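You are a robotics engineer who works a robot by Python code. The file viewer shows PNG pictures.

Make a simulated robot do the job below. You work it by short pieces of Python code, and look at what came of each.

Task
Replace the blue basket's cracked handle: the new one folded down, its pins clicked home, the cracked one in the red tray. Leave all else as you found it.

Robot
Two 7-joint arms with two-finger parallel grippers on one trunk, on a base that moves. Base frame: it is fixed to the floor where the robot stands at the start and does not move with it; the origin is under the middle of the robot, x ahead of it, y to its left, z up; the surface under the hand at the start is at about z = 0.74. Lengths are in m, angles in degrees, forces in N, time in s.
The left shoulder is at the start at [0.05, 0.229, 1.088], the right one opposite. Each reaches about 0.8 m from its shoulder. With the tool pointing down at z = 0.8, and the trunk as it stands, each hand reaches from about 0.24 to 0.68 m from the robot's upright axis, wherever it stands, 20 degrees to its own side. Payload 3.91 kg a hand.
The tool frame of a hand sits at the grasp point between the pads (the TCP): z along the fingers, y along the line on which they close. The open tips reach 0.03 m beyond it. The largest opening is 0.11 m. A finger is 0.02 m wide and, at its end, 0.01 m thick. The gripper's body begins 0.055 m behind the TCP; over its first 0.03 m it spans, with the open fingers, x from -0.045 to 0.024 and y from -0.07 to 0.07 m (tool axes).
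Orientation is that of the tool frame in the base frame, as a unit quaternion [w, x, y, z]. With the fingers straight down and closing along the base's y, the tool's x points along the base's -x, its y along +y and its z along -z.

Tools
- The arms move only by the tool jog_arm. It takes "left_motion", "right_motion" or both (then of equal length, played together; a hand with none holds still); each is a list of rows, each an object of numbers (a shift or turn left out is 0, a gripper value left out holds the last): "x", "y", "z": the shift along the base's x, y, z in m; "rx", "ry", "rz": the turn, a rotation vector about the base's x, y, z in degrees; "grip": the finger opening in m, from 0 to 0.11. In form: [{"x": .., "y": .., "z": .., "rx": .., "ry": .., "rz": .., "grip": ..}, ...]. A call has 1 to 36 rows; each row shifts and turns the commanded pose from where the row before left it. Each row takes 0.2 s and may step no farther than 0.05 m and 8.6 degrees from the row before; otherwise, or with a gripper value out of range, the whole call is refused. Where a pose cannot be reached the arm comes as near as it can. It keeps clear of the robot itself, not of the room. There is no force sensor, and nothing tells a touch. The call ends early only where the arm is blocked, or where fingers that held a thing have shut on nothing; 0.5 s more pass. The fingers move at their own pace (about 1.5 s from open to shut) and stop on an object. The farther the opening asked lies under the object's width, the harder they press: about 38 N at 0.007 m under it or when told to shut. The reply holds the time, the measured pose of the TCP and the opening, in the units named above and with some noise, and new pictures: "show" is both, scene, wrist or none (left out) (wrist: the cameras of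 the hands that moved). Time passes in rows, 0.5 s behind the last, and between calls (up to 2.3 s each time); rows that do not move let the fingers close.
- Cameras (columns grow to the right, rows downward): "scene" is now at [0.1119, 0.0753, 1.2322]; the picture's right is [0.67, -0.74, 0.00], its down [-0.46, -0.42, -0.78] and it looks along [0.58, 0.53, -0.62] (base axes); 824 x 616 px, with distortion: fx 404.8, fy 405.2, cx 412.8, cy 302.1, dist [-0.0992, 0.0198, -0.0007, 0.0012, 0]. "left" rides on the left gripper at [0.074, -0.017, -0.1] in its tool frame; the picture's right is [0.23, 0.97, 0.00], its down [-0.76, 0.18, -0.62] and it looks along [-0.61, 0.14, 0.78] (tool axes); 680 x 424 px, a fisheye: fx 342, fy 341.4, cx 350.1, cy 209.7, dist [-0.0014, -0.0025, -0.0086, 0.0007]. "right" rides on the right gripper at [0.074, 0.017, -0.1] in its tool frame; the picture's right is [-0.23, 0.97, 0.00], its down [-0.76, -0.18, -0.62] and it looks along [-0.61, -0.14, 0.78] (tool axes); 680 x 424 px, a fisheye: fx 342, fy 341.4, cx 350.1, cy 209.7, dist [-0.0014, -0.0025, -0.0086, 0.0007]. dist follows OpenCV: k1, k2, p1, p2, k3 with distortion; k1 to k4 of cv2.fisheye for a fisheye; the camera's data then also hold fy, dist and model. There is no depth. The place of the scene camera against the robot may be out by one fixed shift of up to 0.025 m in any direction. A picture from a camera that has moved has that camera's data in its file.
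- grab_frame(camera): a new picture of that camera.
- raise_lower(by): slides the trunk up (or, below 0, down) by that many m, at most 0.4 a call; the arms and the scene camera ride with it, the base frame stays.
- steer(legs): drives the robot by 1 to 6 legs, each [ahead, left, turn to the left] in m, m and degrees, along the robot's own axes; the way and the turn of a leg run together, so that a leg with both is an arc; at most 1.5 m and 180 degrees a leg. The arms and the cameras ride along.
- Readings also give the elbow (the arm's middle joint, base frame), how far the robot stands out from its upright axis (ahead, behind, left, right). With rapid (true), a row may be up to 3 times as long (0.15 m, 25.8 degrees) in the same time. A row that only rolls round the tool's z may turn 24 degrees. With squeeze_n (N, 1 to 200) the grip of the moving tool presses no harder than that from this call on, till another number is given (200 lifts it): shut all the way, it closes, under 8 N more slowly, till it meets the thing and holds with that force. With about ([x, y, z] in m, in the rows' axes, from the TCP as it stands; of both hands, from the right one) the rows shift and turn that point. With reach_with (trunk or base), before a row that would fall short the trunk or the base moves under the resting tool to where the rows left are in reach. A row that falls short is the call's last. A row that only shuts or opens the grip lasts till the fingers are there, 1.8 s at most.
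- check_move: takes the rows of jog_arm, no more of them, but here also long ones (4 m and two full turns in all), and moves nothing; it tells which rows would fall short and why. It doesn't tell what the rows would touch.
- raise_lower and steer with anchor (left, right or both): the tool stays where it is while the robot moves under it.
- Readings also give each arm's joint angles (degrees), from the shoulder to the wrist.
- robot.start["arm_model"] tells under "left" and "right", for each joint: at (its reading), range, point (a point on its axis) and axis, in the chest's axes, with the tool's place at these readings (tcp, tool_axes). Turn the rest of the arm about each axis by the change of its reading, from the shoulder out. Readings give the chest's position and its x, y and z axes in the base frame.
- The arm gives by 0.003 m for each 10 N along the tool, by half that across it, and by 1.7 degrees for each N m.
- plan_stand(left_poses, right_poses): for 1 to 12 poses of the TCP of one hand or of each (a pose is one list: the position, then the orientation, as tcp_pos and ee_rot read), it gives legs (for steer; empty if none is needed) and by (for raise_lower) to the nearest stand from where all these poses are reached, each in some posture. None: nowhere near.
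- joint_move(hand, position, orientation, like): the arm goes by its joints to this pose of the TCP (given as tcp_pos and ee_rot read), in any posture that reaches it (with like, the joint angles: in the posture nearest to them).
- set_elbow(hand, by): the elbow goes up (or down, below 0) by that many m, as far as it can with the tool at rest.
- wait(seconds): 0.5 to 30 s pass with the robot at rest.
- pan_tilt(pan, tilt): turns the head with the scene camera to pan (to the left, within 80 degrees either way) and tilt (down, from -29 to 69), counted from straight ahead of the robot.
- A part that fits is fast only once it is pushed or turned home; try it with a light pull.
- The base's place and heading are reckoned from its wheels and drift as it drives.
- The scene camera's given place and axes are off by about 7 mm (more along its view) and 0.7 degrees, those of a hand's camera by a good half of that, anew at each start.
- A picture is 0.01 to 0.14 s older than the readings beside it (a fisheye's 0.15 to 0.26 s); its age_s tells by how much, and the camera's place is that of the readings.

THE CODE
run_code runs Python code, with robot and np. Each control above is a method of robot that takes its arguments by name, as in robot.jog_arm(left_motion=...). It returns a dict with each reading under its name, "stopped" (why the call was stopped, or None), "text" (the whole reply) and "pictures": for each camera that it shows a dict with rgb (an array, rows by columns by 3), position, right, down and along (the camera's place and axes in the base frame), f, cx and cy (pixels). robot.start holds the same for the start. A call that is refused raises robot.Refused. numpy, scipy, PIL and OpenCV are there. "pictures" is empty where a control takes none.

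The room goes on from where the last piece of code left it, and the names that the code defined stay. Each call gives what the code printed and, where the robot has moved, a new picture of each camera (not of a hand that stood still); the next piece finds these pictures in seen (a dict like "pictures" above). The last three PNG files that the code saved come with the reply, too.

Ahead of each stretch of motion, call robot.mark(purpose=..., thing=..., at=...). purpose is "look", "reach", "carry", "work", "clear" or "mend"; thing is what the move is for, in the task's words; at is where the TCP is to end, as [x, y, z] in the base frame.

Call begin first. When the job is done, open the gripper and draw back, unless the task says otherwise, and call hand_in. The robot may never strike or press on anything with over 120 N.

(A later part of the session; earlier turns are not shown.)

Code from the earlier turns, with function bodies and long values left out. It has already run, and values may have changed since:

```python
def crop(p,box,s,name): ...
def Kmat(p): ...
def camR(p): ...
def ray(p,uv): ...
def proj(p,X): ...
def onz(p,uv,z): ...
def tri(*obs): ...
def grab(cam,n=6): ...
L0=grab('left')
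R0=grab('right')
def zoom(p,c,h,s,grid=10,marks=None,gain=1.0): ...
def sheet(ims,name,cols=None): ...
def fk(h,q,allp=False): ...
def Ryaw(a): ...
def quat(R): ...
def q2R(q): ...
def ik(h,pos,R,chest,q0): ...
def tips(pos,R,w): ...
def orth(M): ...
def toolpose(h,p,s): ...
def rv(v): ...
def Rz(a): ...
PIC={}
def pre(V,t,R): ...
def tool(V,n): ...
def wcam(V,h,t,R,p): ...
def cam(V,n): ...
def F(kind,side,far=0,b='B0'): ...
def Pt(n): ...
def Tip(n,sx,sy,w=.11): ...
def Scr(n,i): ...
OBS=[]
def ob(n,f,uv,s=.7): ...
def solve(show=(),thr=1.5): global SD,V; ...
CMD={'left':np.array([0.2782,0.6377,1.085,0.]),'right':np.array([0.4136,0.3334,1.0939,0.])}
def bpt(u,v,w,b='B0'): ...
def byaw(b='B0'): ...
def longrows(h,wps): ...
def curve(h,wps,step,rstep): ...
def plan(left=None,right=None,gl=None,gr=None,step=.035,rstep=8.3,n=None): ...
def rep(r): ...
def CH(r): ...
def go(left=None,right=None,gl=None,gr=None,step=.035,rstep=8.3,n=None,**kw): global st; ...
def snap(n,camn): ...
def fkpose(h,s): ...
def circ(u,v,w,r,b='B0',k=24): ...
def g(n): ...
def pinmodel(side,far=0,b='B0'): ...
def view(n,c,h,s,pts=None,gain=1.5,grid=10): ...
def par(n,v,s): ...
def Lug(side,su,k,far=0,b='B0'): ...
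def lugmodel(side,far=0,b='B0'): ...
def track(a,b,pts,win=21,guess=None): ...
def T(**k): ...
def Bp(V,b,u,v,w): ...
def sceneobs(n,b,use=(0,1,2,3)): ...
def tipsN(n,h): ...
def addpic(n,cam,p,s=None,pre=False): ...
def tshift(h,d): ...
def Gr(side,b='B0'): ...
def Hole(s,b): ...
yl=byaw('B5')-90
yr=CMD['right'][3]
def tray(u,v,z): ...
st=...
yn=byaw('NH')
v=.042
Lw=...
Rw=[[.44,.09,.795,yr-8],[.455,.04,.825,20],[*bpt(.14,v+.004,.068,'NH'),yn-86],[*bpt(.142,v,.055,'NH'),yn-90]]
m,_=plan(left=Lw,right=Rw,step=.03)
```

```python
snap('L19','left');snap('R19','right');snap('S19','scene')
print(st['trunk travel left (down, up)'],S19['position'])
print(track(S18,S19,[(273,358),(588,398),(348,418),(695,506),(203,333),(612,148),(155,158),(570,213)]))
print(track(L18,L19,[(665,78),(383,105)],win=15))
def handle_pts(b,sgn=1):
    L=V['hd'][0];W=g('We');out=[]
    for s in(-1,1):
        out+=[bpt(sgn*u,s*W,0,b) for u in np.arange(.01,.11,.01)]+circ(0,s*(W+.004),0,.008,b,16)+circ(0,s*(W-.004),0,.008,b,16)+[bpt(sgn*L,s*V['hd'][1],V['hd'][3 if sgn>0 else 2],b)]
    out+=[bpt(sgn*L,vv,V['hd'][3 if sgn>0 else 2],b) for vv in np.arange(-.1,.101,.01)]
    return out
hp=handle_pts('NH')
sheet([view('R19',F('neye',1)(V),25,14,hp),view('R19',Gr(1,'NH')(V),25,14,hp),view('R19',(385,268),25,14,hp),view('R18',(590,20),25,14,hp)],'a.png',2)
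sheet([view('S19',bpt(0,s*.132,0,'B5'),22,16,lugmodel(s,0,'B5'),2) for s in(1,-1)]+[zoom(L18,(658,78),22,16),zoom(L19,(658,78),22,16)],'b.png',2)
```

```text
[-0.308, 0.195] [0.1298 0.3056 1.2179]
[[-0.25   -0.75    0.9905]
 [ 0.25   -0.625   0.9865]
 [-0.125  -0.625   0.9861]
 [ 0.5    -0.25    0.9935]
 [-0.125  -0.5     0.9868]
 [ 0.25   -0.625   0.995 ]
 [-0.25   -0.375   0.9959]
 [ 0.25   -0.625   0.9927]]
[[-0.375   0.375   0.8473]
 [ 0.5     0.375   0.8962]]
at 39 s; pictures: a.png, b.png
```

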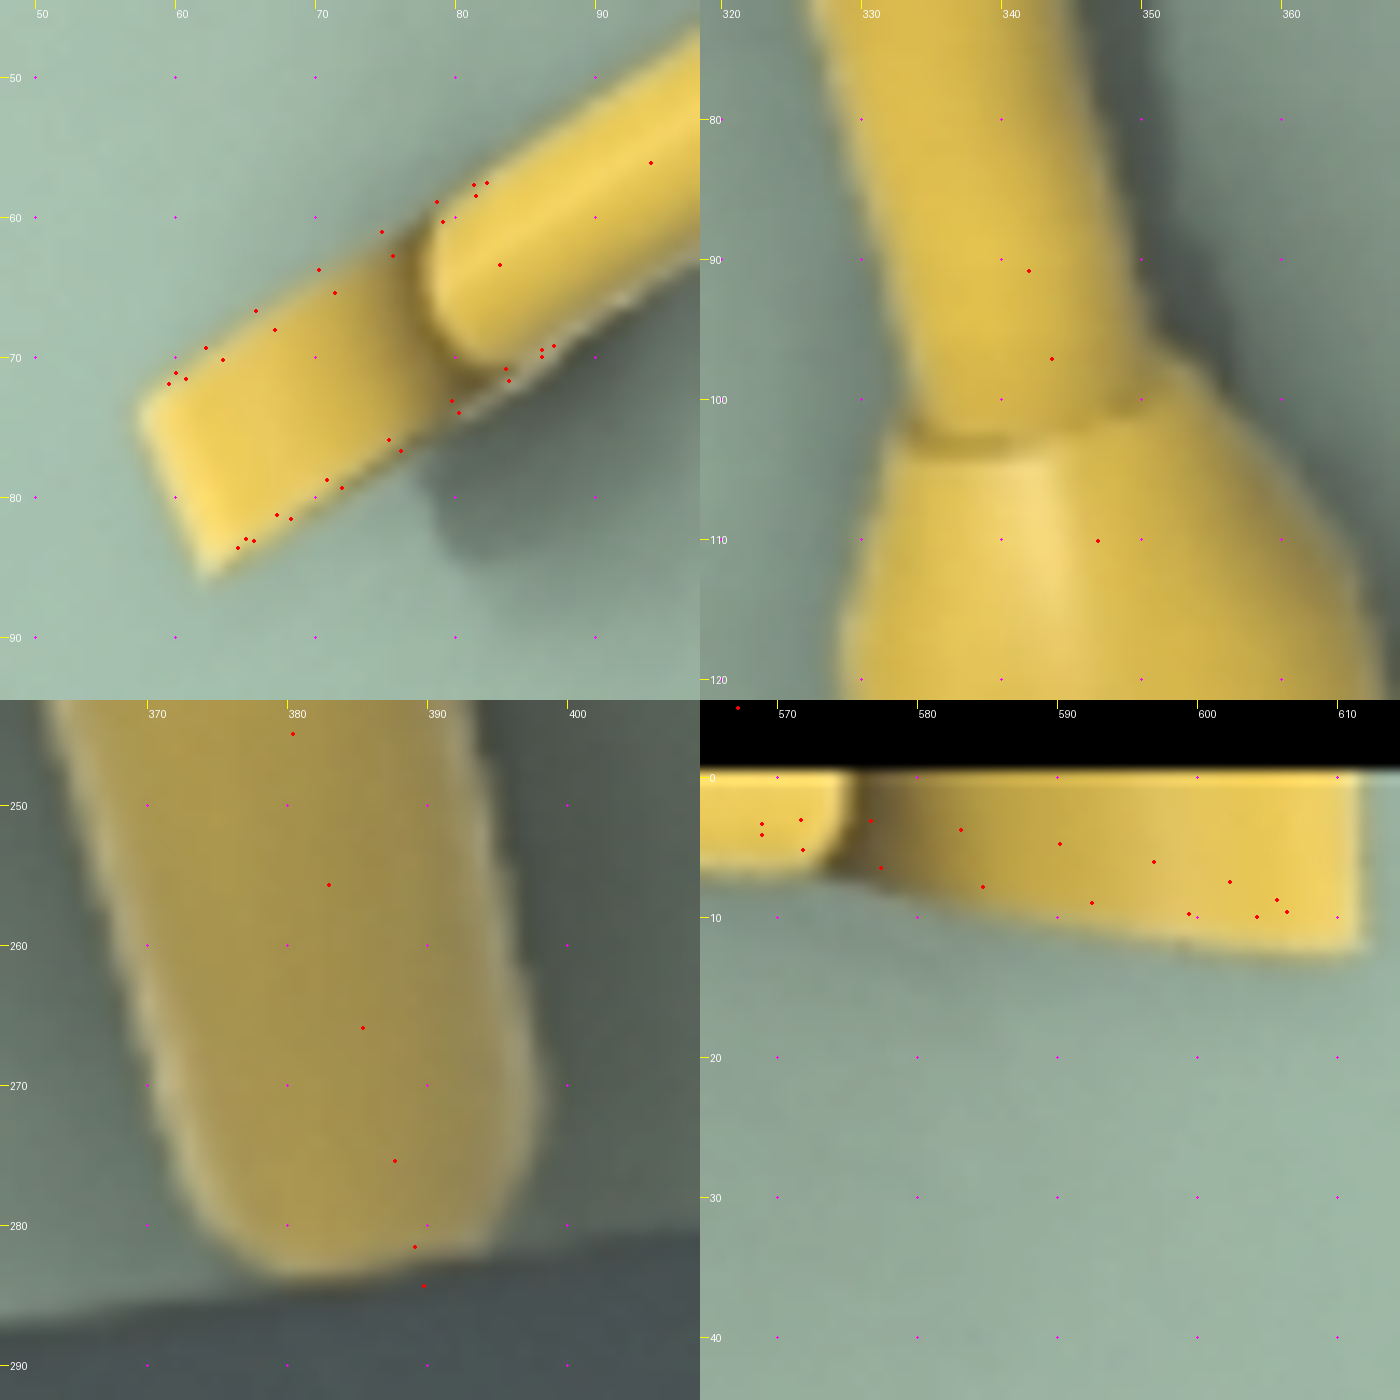

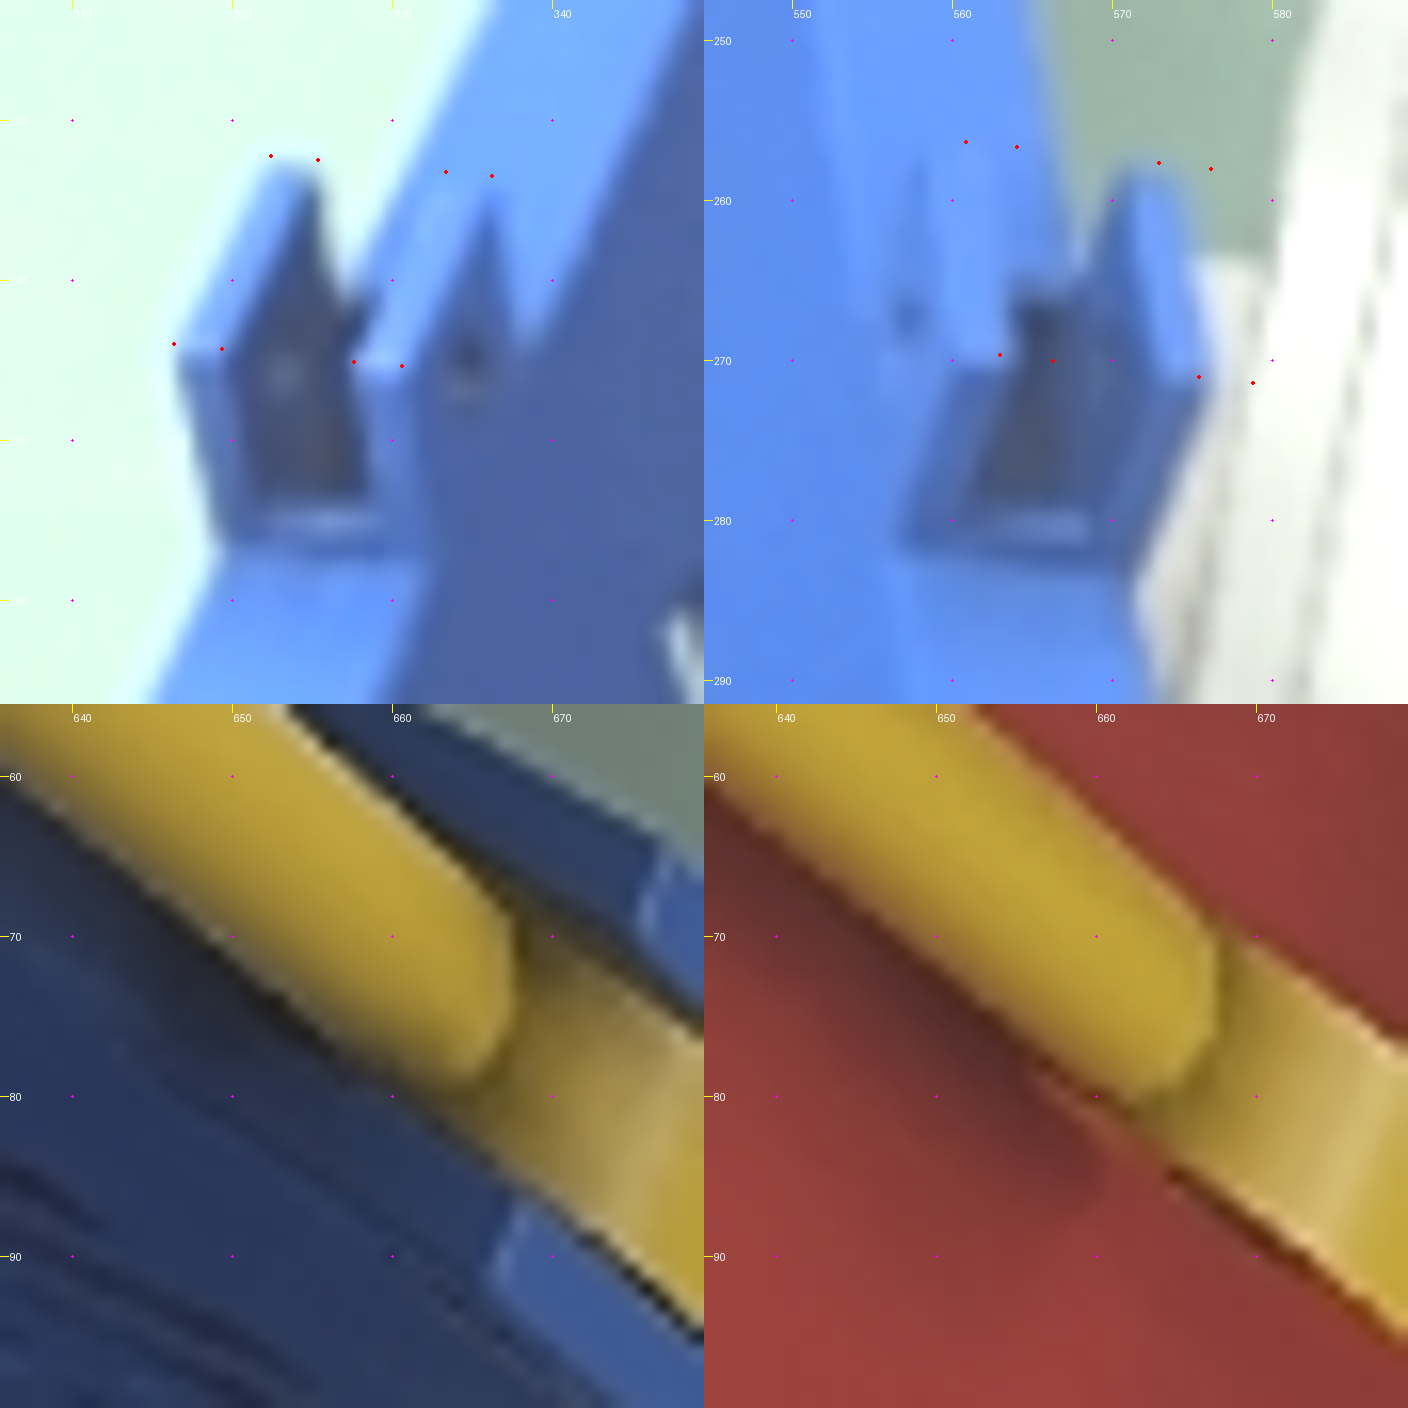

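```python
bad=[('S0',528),('S1',152.5),('R0',552),('S3',567.2),('S2',407.7),('R3',248.7),('S3',327.3),('S2',162.6),('R3',537.3),('S3',351.6),('S2',181),('S3',556.7),('S2',389.2),('S0',561.5),('R3',294.6)]
OBS[:]=[o for o in OBS if (o[0],float(o[2][0])) not in bad]
def cam(V,n):
    e=PIC[n]; p=e['p']
    if e['cam']!='scene': return wcam(V,e['cam'],*tool(V,n),p)
    m=V['m_scene']; R=orth(camR(p)); t=p['position']+R@m[:3]+V['sh_scene']; R=R@rv(m[3:])
    if 'n_'+n in V: k=V['n_'+n]; t=t+k[:3]; R=rv(k[3:])@R
    if e['pre']: t,R=pre(V,t,R)
    q=dict(p); q.update(position=t,right=R[:,0],down=R[:,1],along=R[:,2]); return q
for n in('S0','S1','S2','S3','S6','S9','S10','S15','S16','S19'): par('n_'+n,np.zeros(6),np.array([.0005]*3+[.0007]*3))
for s,l in [(1,[(1,0,(322.7,232.4)),(1,1,(325.3,232.7)),(-1,0,(316.4,244.3)),(-1,1,(319.3,244.6)),(-1,2,(327.7,245.4)),(-1,3,(330.6,245.7))]),(-1,[(1,0,(573.8,258.2)),(1,1,(570.8,257.9)),(-1,0,(576.3,271.6)),(-1,1,(573,271.3)),(-1,2,(563.8,270.3)),(-1,3,(560.5,270))])]:
    for su,k,uv in l: ob('S19',Lug(s,su,k,0,'B5'),uv,.7)
sceneobs('S19','B5',(0,1,2))
ob('R19',F('neye',1),(71.3,72),.7);ob('R19',Gr(1,'NH'),(342.2,99.3),.5)
par('re',.0085,.001)
ob('R18',lambda V:Bp(V,'NH',-V['re'][0],V['We'][0]+.004,0.004),(611,12),3)
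ob('R19',lambda V:Bp(V,'NH',V['hd'][0],-.045,V['hd'][3]),(382.5,262),1.)
solve(['B0','B5','We','Wh','Wf','D','A','Wr','hr','H','lug','NH','hd','m_left','m_right','m_scene','sh_scene','tipz','n_R19'])
t,R=tool(V,'R19'); print(R.T@(Gr(1,'NH')(V)-t),R.T@(Gr(-1,'NH')(V)-t),R.T@(F('neye',1)(V)-t))
```

```text
[[-1.875   0.625   0.9905]
 [-0.875   2.      0.9721]
 [-1.375   0.625   0.9895]
 [-0.75    0.      0.9972]]
res S3 [509.  440.3] [-1.8 -0. ]
rms 0.36673280921659196
B0 [0.4786 0.3506 0.9394 0.0819] [0.0004 0.0003 0.0006 0.0012]
B5 [0.4773 0.3505 0.9413 0.0783] [0.0003 0.0003 1.     0.0012]
We [0.132] [0.0004]
Wh [0.1502] [0.0002]
Wf [0.1561] [0.0002]
D [0.109] [0.0002]
A [0.1517] [0.0002]
Wr [0.1396] [0.0002]
hr [0.0102] [0.0002]
H [0.1992] [0.0008]
lug [0.0109 0.0083 0.1404 0.1368 0.1273 0.1238] [0.     0.0001 0.0002 0.0002 0.0002 0.0002]
NH [ 0.3478 -0.1133  0.7487  0.0751] [0.0005 0.0005 0.0008 0.0021]
hd [0.1424 0.0666 0.     0.001 ] [0.0003 0.0002 0.0004 0.0007]
m_left [-0.0039 -0.0059 -0.0026  0.0028 -0.0064  0.0031] [0.0003 0.0002 0.0006 0.0009 0.0017 0.0011]
m_right [ 0.0021  0.0008  0.003   0.0057  0.0006 -0.0023] [0.0003 0.0001 0.0006 0.0008 0.0017 0.0011]
m_scene [ 0.0008 -0.0026 -0.0069 -0.0111  0.0116  0.0054] [0.001  0.0036 0.0032 0.0011 0.0011 0.0008]
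sh_scene [0.0115 0.0035 0.001 ] [0.001  0.001  0.0047]
tipz [0.03] [0.0005]
n_R19 [ 0.      0.0003 -0.0002 -0.     -0.0001  0.0003] [0.0004 0.0004 0.0004 0.0015 0.0015 0.0014]
[0.023  0.0005 0.0537] [-0.1103  0.0004  0.0531] [ 0.0885 -0.1418  0.0554]
at 39 s; pictures: none, as the robot has not moved
```

```python
go(left=[[*tray(-.068,v,.7755),yl]],right=[tshift('right',[0,.0004,.030])],step=.012)
robot.mark(purpose='reach',thing='new handle (grip it); left hand lets go of the cracked handle',at=CMD['right'][:3].tolist())
go(gl=.036,gr=0)
```

```text
t 40.7 stopped None chest [-0.0001, 0.2802, 1.0876]
left cmd [  0.347    0.7988   0.7755 -85.5403] err mm [ 0.9 -0.9  0.4] fk [ 0.2 -0.6  0.9] deg [-0.1 -0.1 -0.2] w 0.0163 [-54.4, 90.5, 31.6, 97.5, 87.3, -67.3, -77.4]
right cmd [  0.4878  -0.0606   0.7728 -85.5868] err mm [-1.4  0.  -1.1] fk [-2.2  1.3 -0.5] deg [0.2 0.2 0.1] w 0.0397 [71.0, 56.7, -86.0, 87.6, 80.3, -77.8, 117.0]
t 41.5 stopped None chest [-0.0001, 0.2803, 1.0876]
left cmd [  0.347    0.7988   0.7755 -85.5403] err mm [ 0.1 -1.3 -1. ] fk [ 0.5 -0.5  0.2] deg [-0.1  0.1 -0.2] w 0.0355 [-54.5, 90.6, 31.5, 97.4, 87.4, -67.0, -77.4]
right cmd [  0.4878  -0.0606   0.7728 -85.5868] err mm [-1.5 -0.1 -1.2] fk [-2.2  1.3 -0.5] deg [0.2 0.2 0.1] w 0.0163 [71.0, 56.7, -86.0, 87.6, 80.3, -77.8, 117.0]
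at 42 s; pictures: scene, right, left
```

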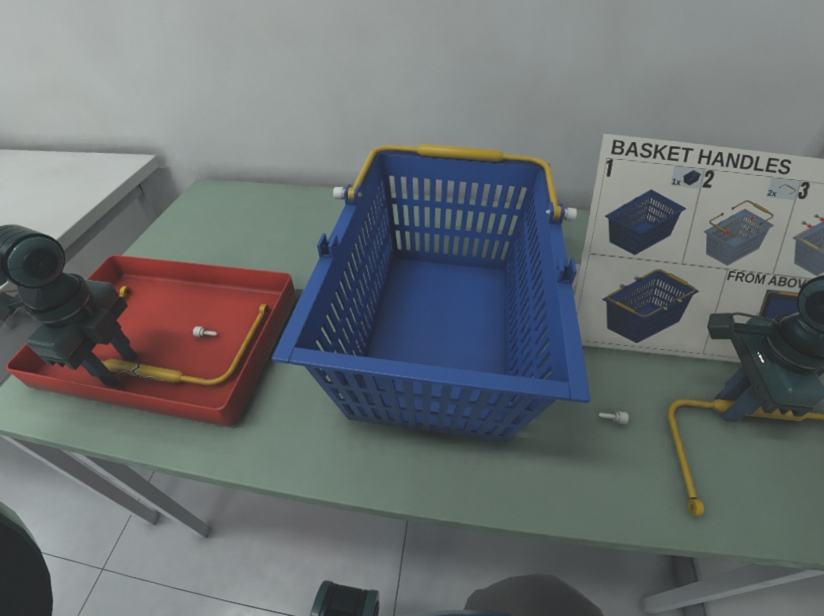

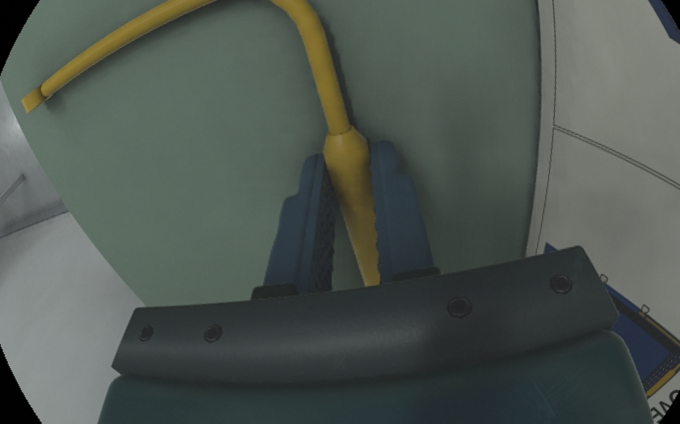

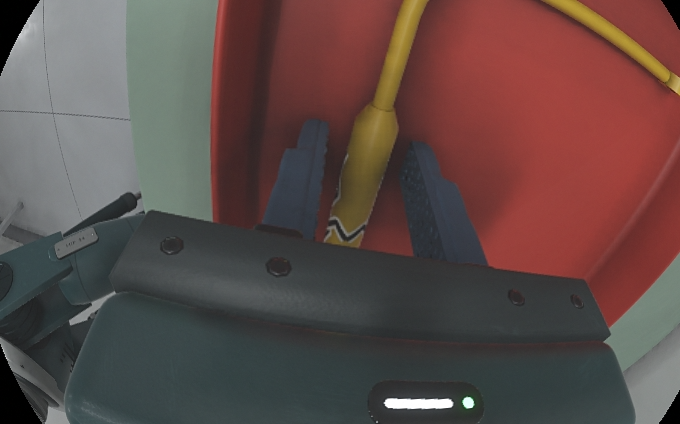

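```python
snap('L20','left');snap('R20','right');snap('S20','scene')
hp=handle_pts('NH')
sheet([view('R20',F('neye',1)(V),25,14,hp),view('R20',Gr(1,'NH')(V),35,10,hp)],'a.png',2)
print(track(S19,S20,[(273,358),(588,398),(695,506),(203,333),(612,417),(612,148),(230,424)]))
C=cam(V,'L13'); print('left pin',onz(C,(358,160.5),.7512),onz(C,(343,215),.7512))
C=cam(V,'R18'); print('right pin',onz(C,(351.5,181.5),.748),onz(C,(364.5,235),.748))
```

```text
[[0.     0.     0.9996]
 [0.     0.     0.9987]
 [0.5    0.75   0.9868]
 [0.     0.     0.9978]
 [0.     0.     0.999 ]
 [0.     0.     0.9982]
 [0.     0.     0.9993]]
left pin [0.4377 0.716  0.7512] [0.4405 0.6845 0.7512]
right pin [0.4393 0.094  0.748 ] [0.4372 0.1255 0.748 ]
at 42 s; pictures: a.png
```

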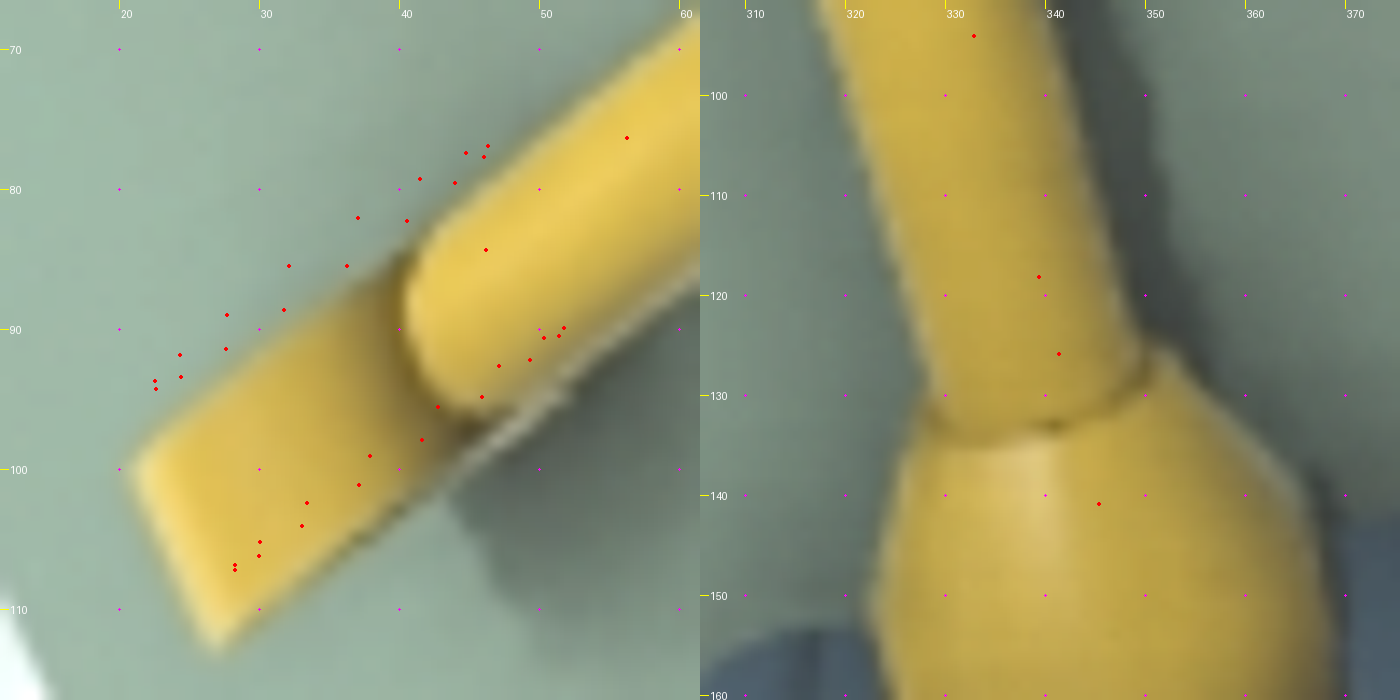

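```python
def toolcam(h): return wcam(V,h,np.zeros(3),np.eye(3),L0 if h=='left' else R0)
C=toolcam('right'); ge=onz(C,(339,129.3),.0228); ey=onz(C,(33.8,97.7),.0240); print(ge,ey)
HX=ge[0]-V['hd'][1]   # handle's middle along tool x
print('mid',HX,'eye expected',HX+g('We'),-V['hd'][0])
yb=byaw('B5')
def place(w,du=0,dv=0,dyaw=0,b='B5'): return [*bpt(-V['hd'][0]+du,HX+dv,w+.0232,b),byaw(b)+90+dyaw]
c=CMD['right']
Rw=[[c[0]-.003,c[1],.805,c[3]],[.445,-.055,.90,c[3]+35],[.395,-.01,.985,c[3]+95],[.365,.13,1.012,c[3]+155],place(.045,0,-.03,-1),place(.026)]
Lw=[[.349,.797,.803,yl],[.39,.76,.815,yl],[.435,.721,.80,-84.9],[.4374,.719,.7757,-84.9]]
m,_=plan(left=Lw,right=Rw,step=.03); print(len(m['left_motion']),robot.check_move(**m)['text'])
# clearance of the carried handle
loc=np.array([[HX+s*.136,-u,.0235+.01] for s in(-1,1) for u in(-.005,.05,.1,.151)])
p=c.copy()
for r in m['right_motion']:
    p=p+np.array([r.get(k,0) for k in('x','y','z','rz')]); W=p[:3]+loc@Ryaw(p[3]).T
    card=(.556+(.1665-W[:,1])*.083+.563*(W[:,2]-.741)-W[:,0]).min()
    print(p.round(3),'card %.3f ymax %.3f ymin %.3f xmin %.3f z %.3f'%(card,W[:,1].max(),W[:,1].min(),W[:,0].min(),W[0,2]))
```

```text
[ 0.0219 -0.0001  0.0228] [ 0.0877 -0.1452  0.024 ]
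mid -0.04478135640259306 eye expected 0.08718080459148811 -0.1423534686644565
28 every row is in reach
[  0.487  -0.061   0.787 -85.587] card 0.090 ymax 0.031 ymin -0.252 xmin 0.329 z 0.754
[  0.483  -0.061   0.816 -84.951] card 0.109 ymax 0.031 ymin -0.254 xmin 0.324 z 0.782
[  0.474  -0.06    0.843 -78.584] card 0.113 ymax 0.031 ymin -0.267 xmin 0.308 z 0.809
[  0.465  -0.059   0.862 -70.586] card 0.108 ymax 0.029 ymin -0.279 xmin 0.292 z 0.829
[  0.457  -0.057   0.878 -62.588] card 0.101 ymax 0.026 ymin -0.287 xmin 0.281 z 0.844
[  0.449  -0.056   0.893 -54.59 ] card 0.095 ymax 0.021 ymin -0.291 xmin 0.273 z 0.859
[  0.441  -0.054   0.908 -46.592] card 0.091 ymax 0.016 ymin -0.289 xmin 0.269 z 0.874
[  0.434  -0.051   0.922 -38.594] card 0.088 ymax 0.010 ymin -0.281 xmin 0.268 z 0.889
[  0.426  -0.046   0.936 -30.595] card 0.088 ymax 0.005 ymin -0.268 xmin 0.271 z 0.903
[  0.419  -0.041   0.949 -22.597] card 0.089 ymax -0.001 ymin -0.250 xmin 0.277 z 0.915
[  0.412  -0.034   0.96  -14.599] card 0.092 ymax -0.006 ymin -0.226 xmin 0.286 z 0.927
[ 0.406 -0.027  0.97  -6.601] card 0.097 ymax -0.011 ymin -0.198 xmin 0.298 z 0.937
[ 0.4   -0.019  0.979  1.397] card 0.105 ymax -0.009 ymin -0.172 xmin 0.309 z 0.945
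[ 0.395 -0.01   0.985  9.395] card 0.101 ymax 0.024 ymin -0.174 xmin 0.304 z 0.951
[ 0.39   0.001  0.99  17.394] card 0.091 ymax 0.059 ymin -0.171 xmin 0.302 z 0.957
[ 0.386  0.014  0.995 25.392] card 0.083 ymax 0.096 ymin -0.162 xmin 0.302 z 0.962
[ 0.383  0.03   1.    33.39 ] card 0.079 ymax 0.133 ymin -0.147 xmin 0.304 z 0.966
[ 0.379  0.048  1.004 41.388] card 0.080 ymax 0.171 ymin -0.126 xmin 0.308 z 0.970
[ 0.376  0.068  1.007 49.386] card 0.084 ymax 0.208 ymin -0.100 xmin 0.313 z 0.974
[ 0.372  0.09   1.01  57.384] card 0.092 ymax 0.245 ymin -0.068 xmin 0.319 z 0.976
[ 0.368  0.116  1.012 65.383] card 0.105 ymax 0.282 ymin -0.030 xmin 0.325 z 0.978
[ 0.362  0.144  1.012 72.975] card 0.121 ymax 0.318 ymin 0.012 xmin 0.331 z 0.978
[ 0.357  0.172  1.012 79.56 ] card 0.139 ymax 0.351 ymin 0.055 xmin 0.335 z 0.978
[ 0.351  0.201  1.011 85.252] card 0.156 ymax 0.381 ymin 0.097 xmin 0.339 z 0.977
[ 0.346  0.229  1.01  89.9  ] card 0.171 ymax 0.410 ymin 0.138 xmin 0.341 z 0.976
[ 0.342  0.258  1.008 93.045] card 0.181 ymax 0.446 ymin 0.166 xmin 0.327 z 0.975
[ 0.34   0.284  0.998 94.297] card 0.180 ymax 0.475 ymin 0.192 xmin 0.321 z 0.964
[ 0.339  0.295  0.989 94.487] card 0.175 ymax 0.487 ymin 0.203 xmin 0.320 z 0.955
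at 42 s; pictures: scene
```

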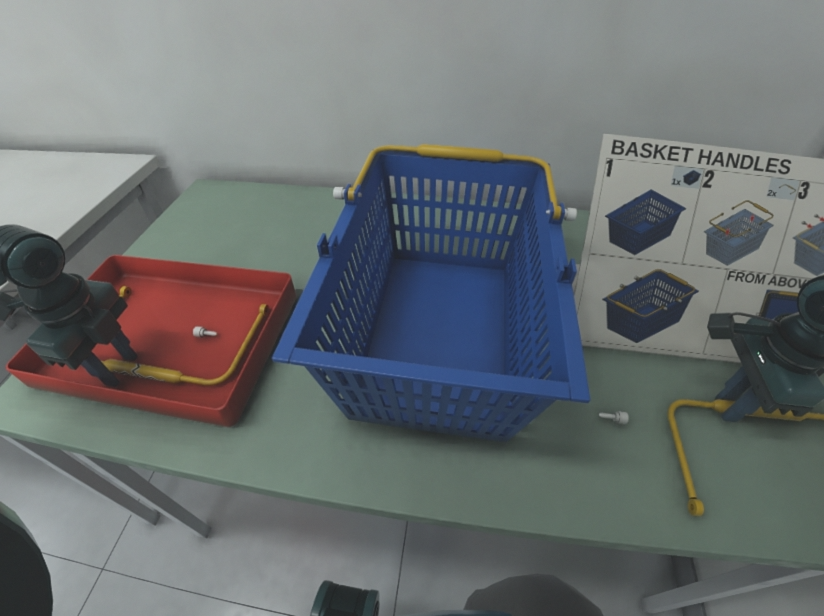

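```python
wall=onz(cam(V,'S1'),[(541,613),(505,530)],0.0); print(wall)
if wall[:,1].max()<-.33:
    robot.mark(purpose='carry',thing="new handle (into the blue basket's lugs); left hand reaches its pin",at=[float(x) for x in place(0)[:3]])
    go(left=Lw,right=Rw,step=.03)
```

```text
[[ 0.2652 -0.3638  0.    ]
 [ 0.4797 -0.3334  0.    ]]
t 47.6 stopped None chest [-0.0001, 0.2802, 1.0879]
left cmd [  0.4374   0.719    0.7757 -84.9   ] err mm [ 0.4  0.  -0.5] fk [ 0.2 -0.5  0.8] deg [0. 0. 0.] w 0.0355 [-60.8, 122.6, 22.4, 90.7, 109.7, -49.2, -68.2]
right cmd [ 0.3389  0.2948  0.9886 94.487 ] err mm [-1.8  0.6 -1.2] fk [-2.4  0.6 -0.6] deg [ 0.2 -0.2 -0.1] w 0.0163 [98.8, 13.7, -81.8, 109.2, 101.4, -96.7, 2.4]
at 48 s; pictures: scene, right, left
```

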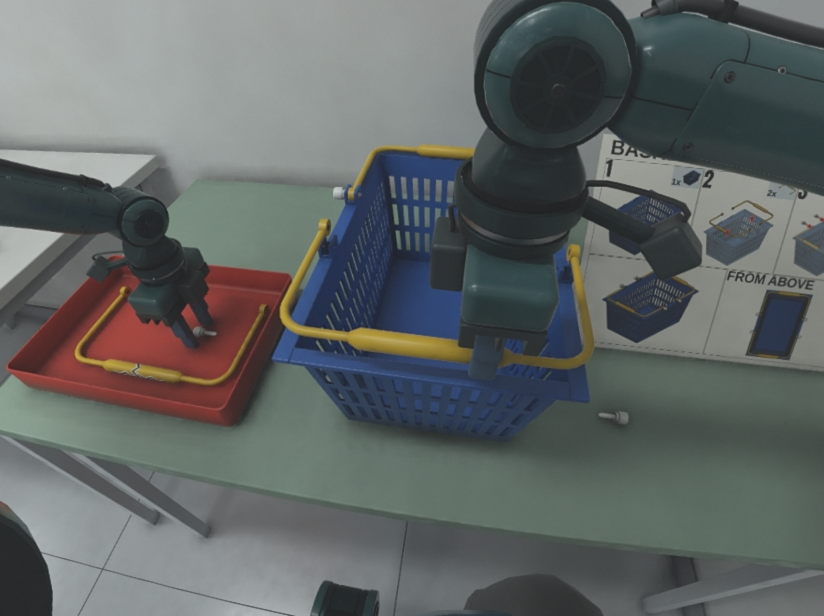

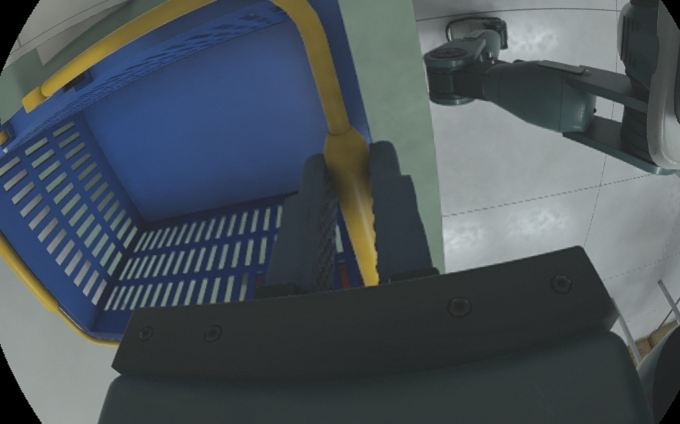

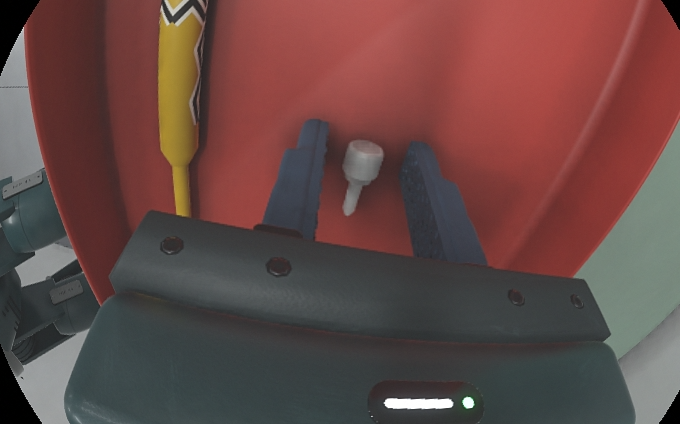

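```python
snap('L21','left');snap('R21','right');snap('S21','scene')
print(track(S19,S21,[(273,358),(588,398),(612,417),(340,193),(230,424),(155,158)]))
sheet([view('S21',bpt(0,s*.132,.012,'B5'),22,16,lugmodel(s,0,'B5'),1.6) for s in(1,-1)]+[view('R21',(55,90),44,8,lugmodel(-1,0,'B5'),2.2),zoom(R20,(55,90),44,8,gain=1.5)],'a.png',2)
sheet([zoom(L13,(360,178),45,8,gain=1.5),zoom(L21,(360,178),45,8,gain=1.5)],'b.png')
zoom(R21,(60,88),(45,30),18,gain=2.6).save('c.png')
```

```text
[[-0.125   0.25    0.9984]
 [-0.25    0.125   0.8159]
 [ 0.      0.      0.9717]
 [-0.125   0.125   0.9967]
 [ 0.375  -0.25    0.992 ]
 [ 0.      0.125   0.9985]]
at 48 s; pictures: a.png, b.png, c.png
```

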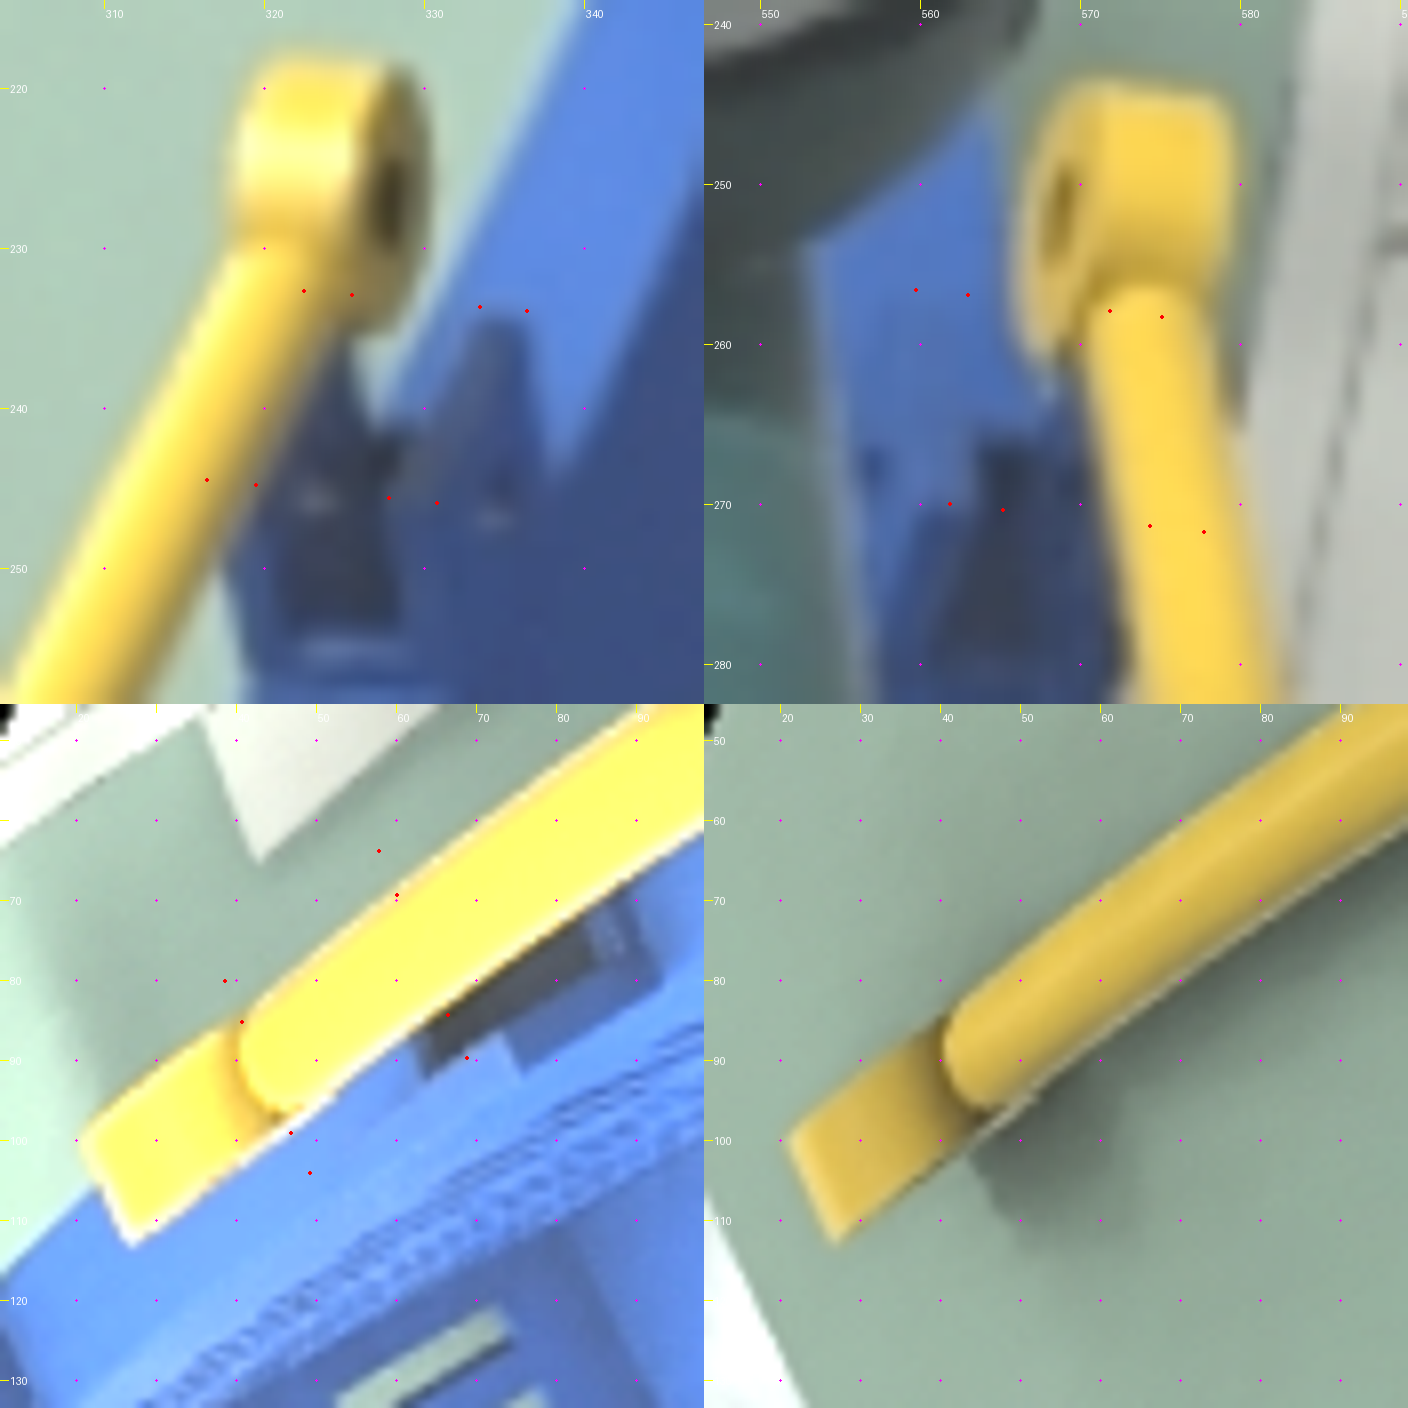

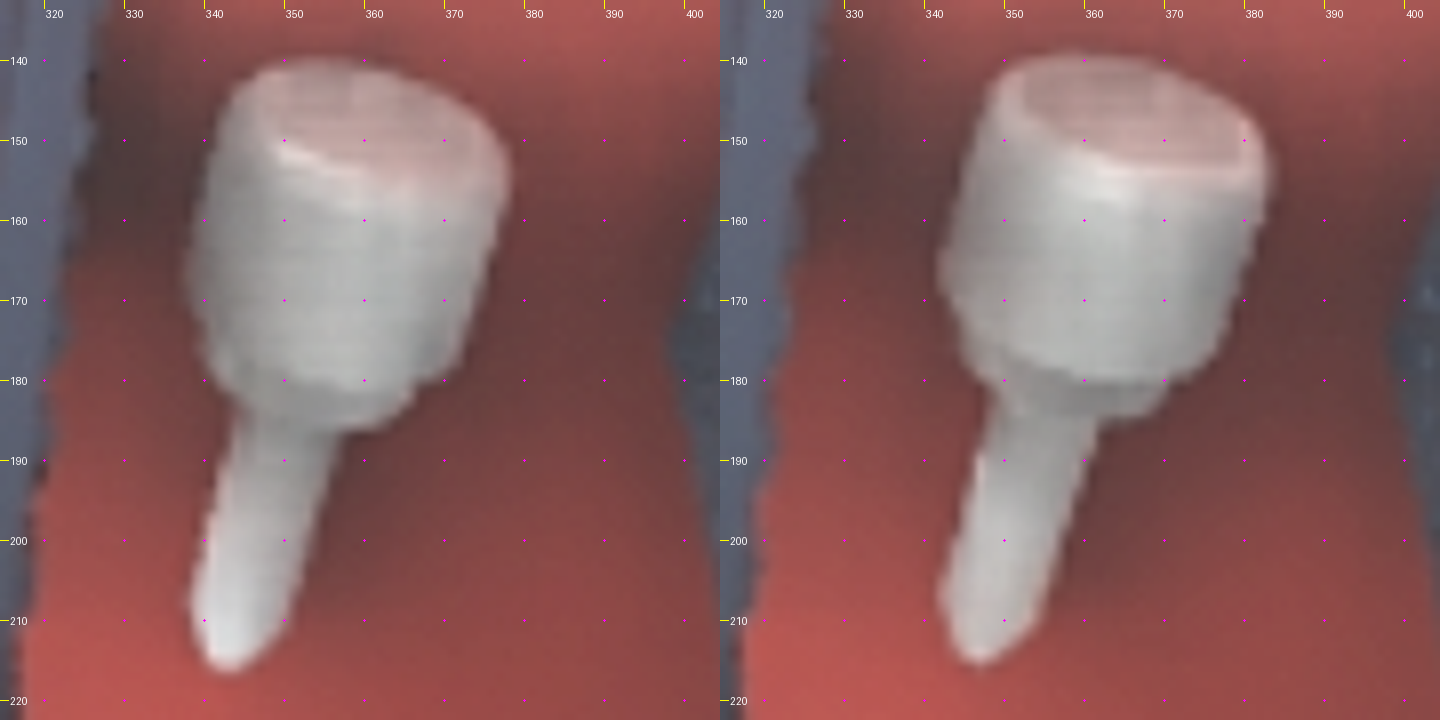

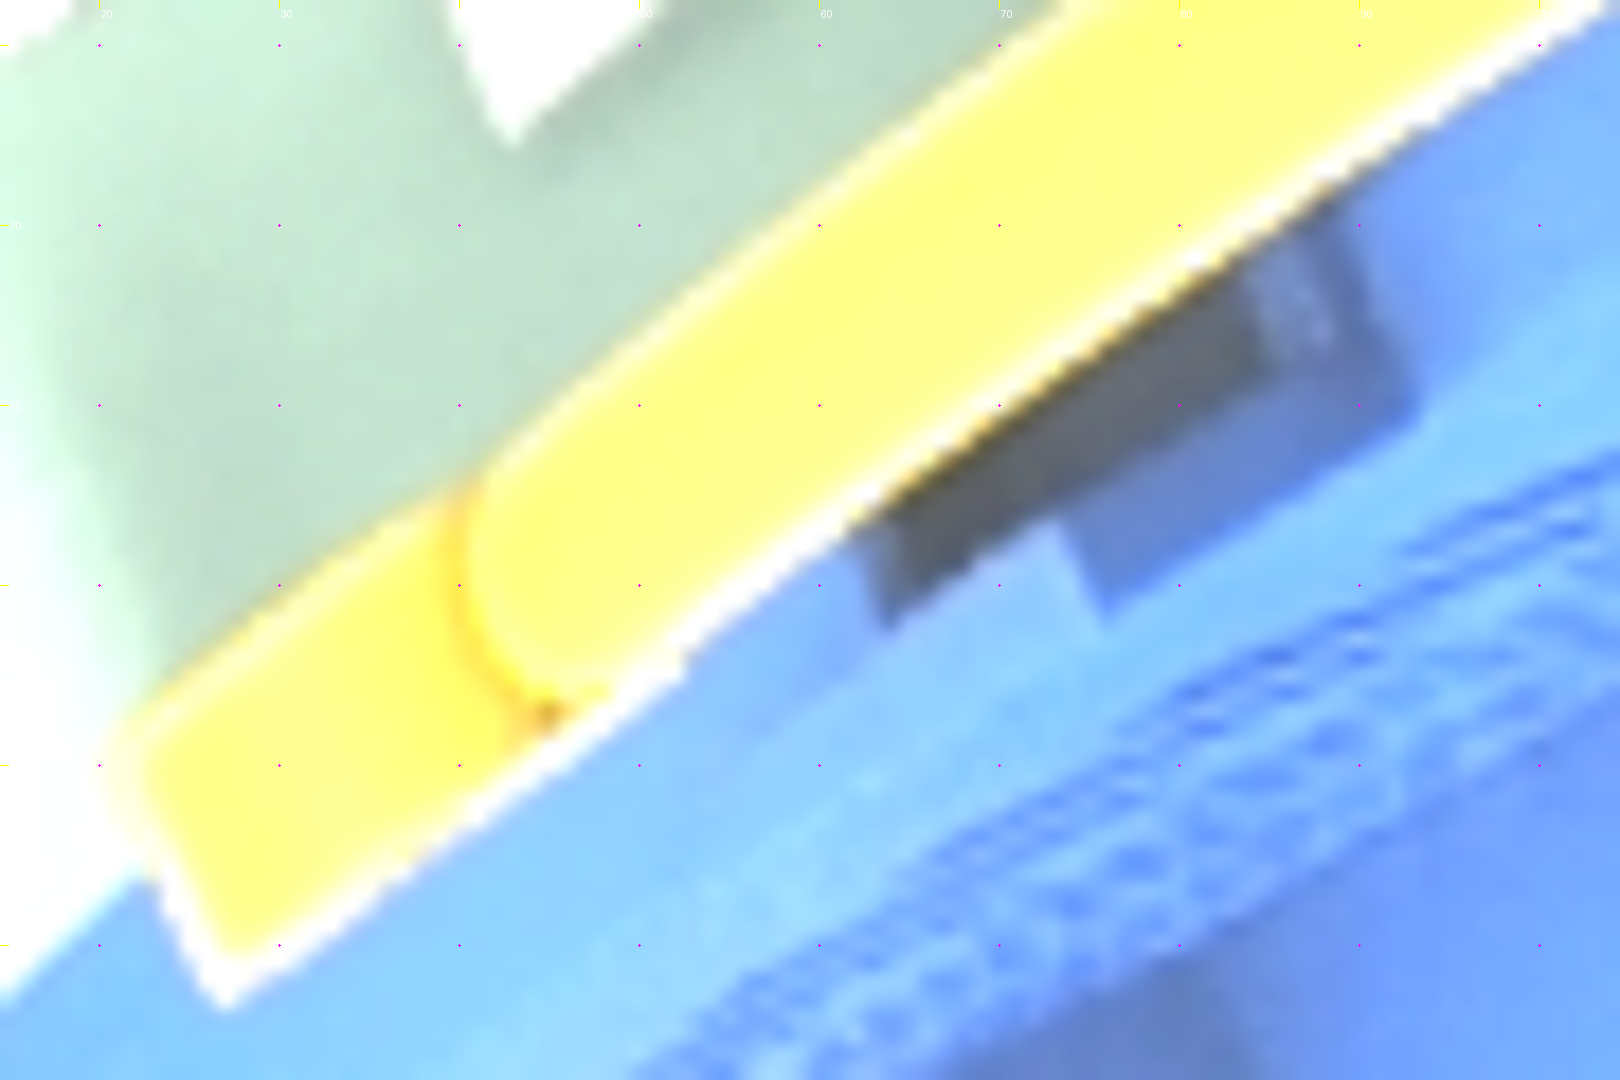

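```python
def tob(X,b='B5'): B=V[b]; return (np.array(X)-np.array([B[0],B[1],V['B0'][2]]))@Rz(B[3])
par('n_S21',V['n_S19'],np.array([.0005]*3+[.0007]*3))
C=cam(V,'S21')
for w in(.0235,.0255,.0275):
    print(w,tob(onz(C,(327.8,227.5),V['B0'][2]+w)),tob(onz(C,(568.7,252),V['B0'][2]+w)))
print('lug holes',tob(onz(C,(334.7,245.5),V['B0'][2])),tob(onz(C,(557,267.6),V['B0'][2])))
C=cam(V,'R21')
print('lug in R21',tob(onz(C,[(73.3,86),(76,92.2)],V['B0'][2]+.0083)),tob(onz(C,[(93.5,80.5)],V['B0'][2]-.0102)))
t,R=tool(V,'R21'); print('eyes by hand',[tob(t+R@np.array([HX+s*.132,-.1424,.024])) for s in(1,-1)])
rimline=[bpt(u,s*vv,-g('hr'),'B5') for u in np.arange(-.15,.26,.01) for s in(-1,1) for vv in(.1396,.1238)]+[bpt(u,vv,-g('hr'),'B5') for u in(-g('A'),g('A')+g('D')) for vv in np.arange(-.14,.14,.01)]
sheet([view('R21',(200,180),(200,180),4,rimline+pinmodel(-1,1,'B5')+lugmodel(-1,1,'B5'),1.6,grid=50)],'a.png')
print(R21['position'],R21['right'],R21['down'],R21['along']); print(C['position'],C['right'],C['down'],C['along'])
```

```text
0.0235 [0.0018 0.1282 0.0235] [ 0.0012 -0.1291  0.0235]
0.0255 [-0.0008  0.1271  0.0255] [-0.0014 -0.1283  0.0255]
0.0275 [-0.0034  0.126   0.0275] [-0.004  -0.1274  0.0275]
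lug holes [0.0006 0.1232 0.    ] [ 0.0024 -0.1232  0.    ]
lug in R21 [[-0.0154 -0.1242  0.0083]
 [-0.0153 -0.1203  0.0083]] [-0.0136 -0.1206 -0.0102]
eyes by hand [array([-0.0024, -0.1315,  0.0248]), array([-0.002 ,  0.1325,  0.0252])]
[0.3253 0.2209 1.0879] [-0.9886  0.1502 -0.0029] [0.1154 0.7717 0.6254] [ 0.0961  0.618  -0.7803]
[0.3247 0.2185 1.0852] [-0.9887  0.1498 -0.0075] [0.1122 0.7723 0.6253] [ 0.0995  0.6174 -0.7804]
at 48 s; pictures: a.png
```

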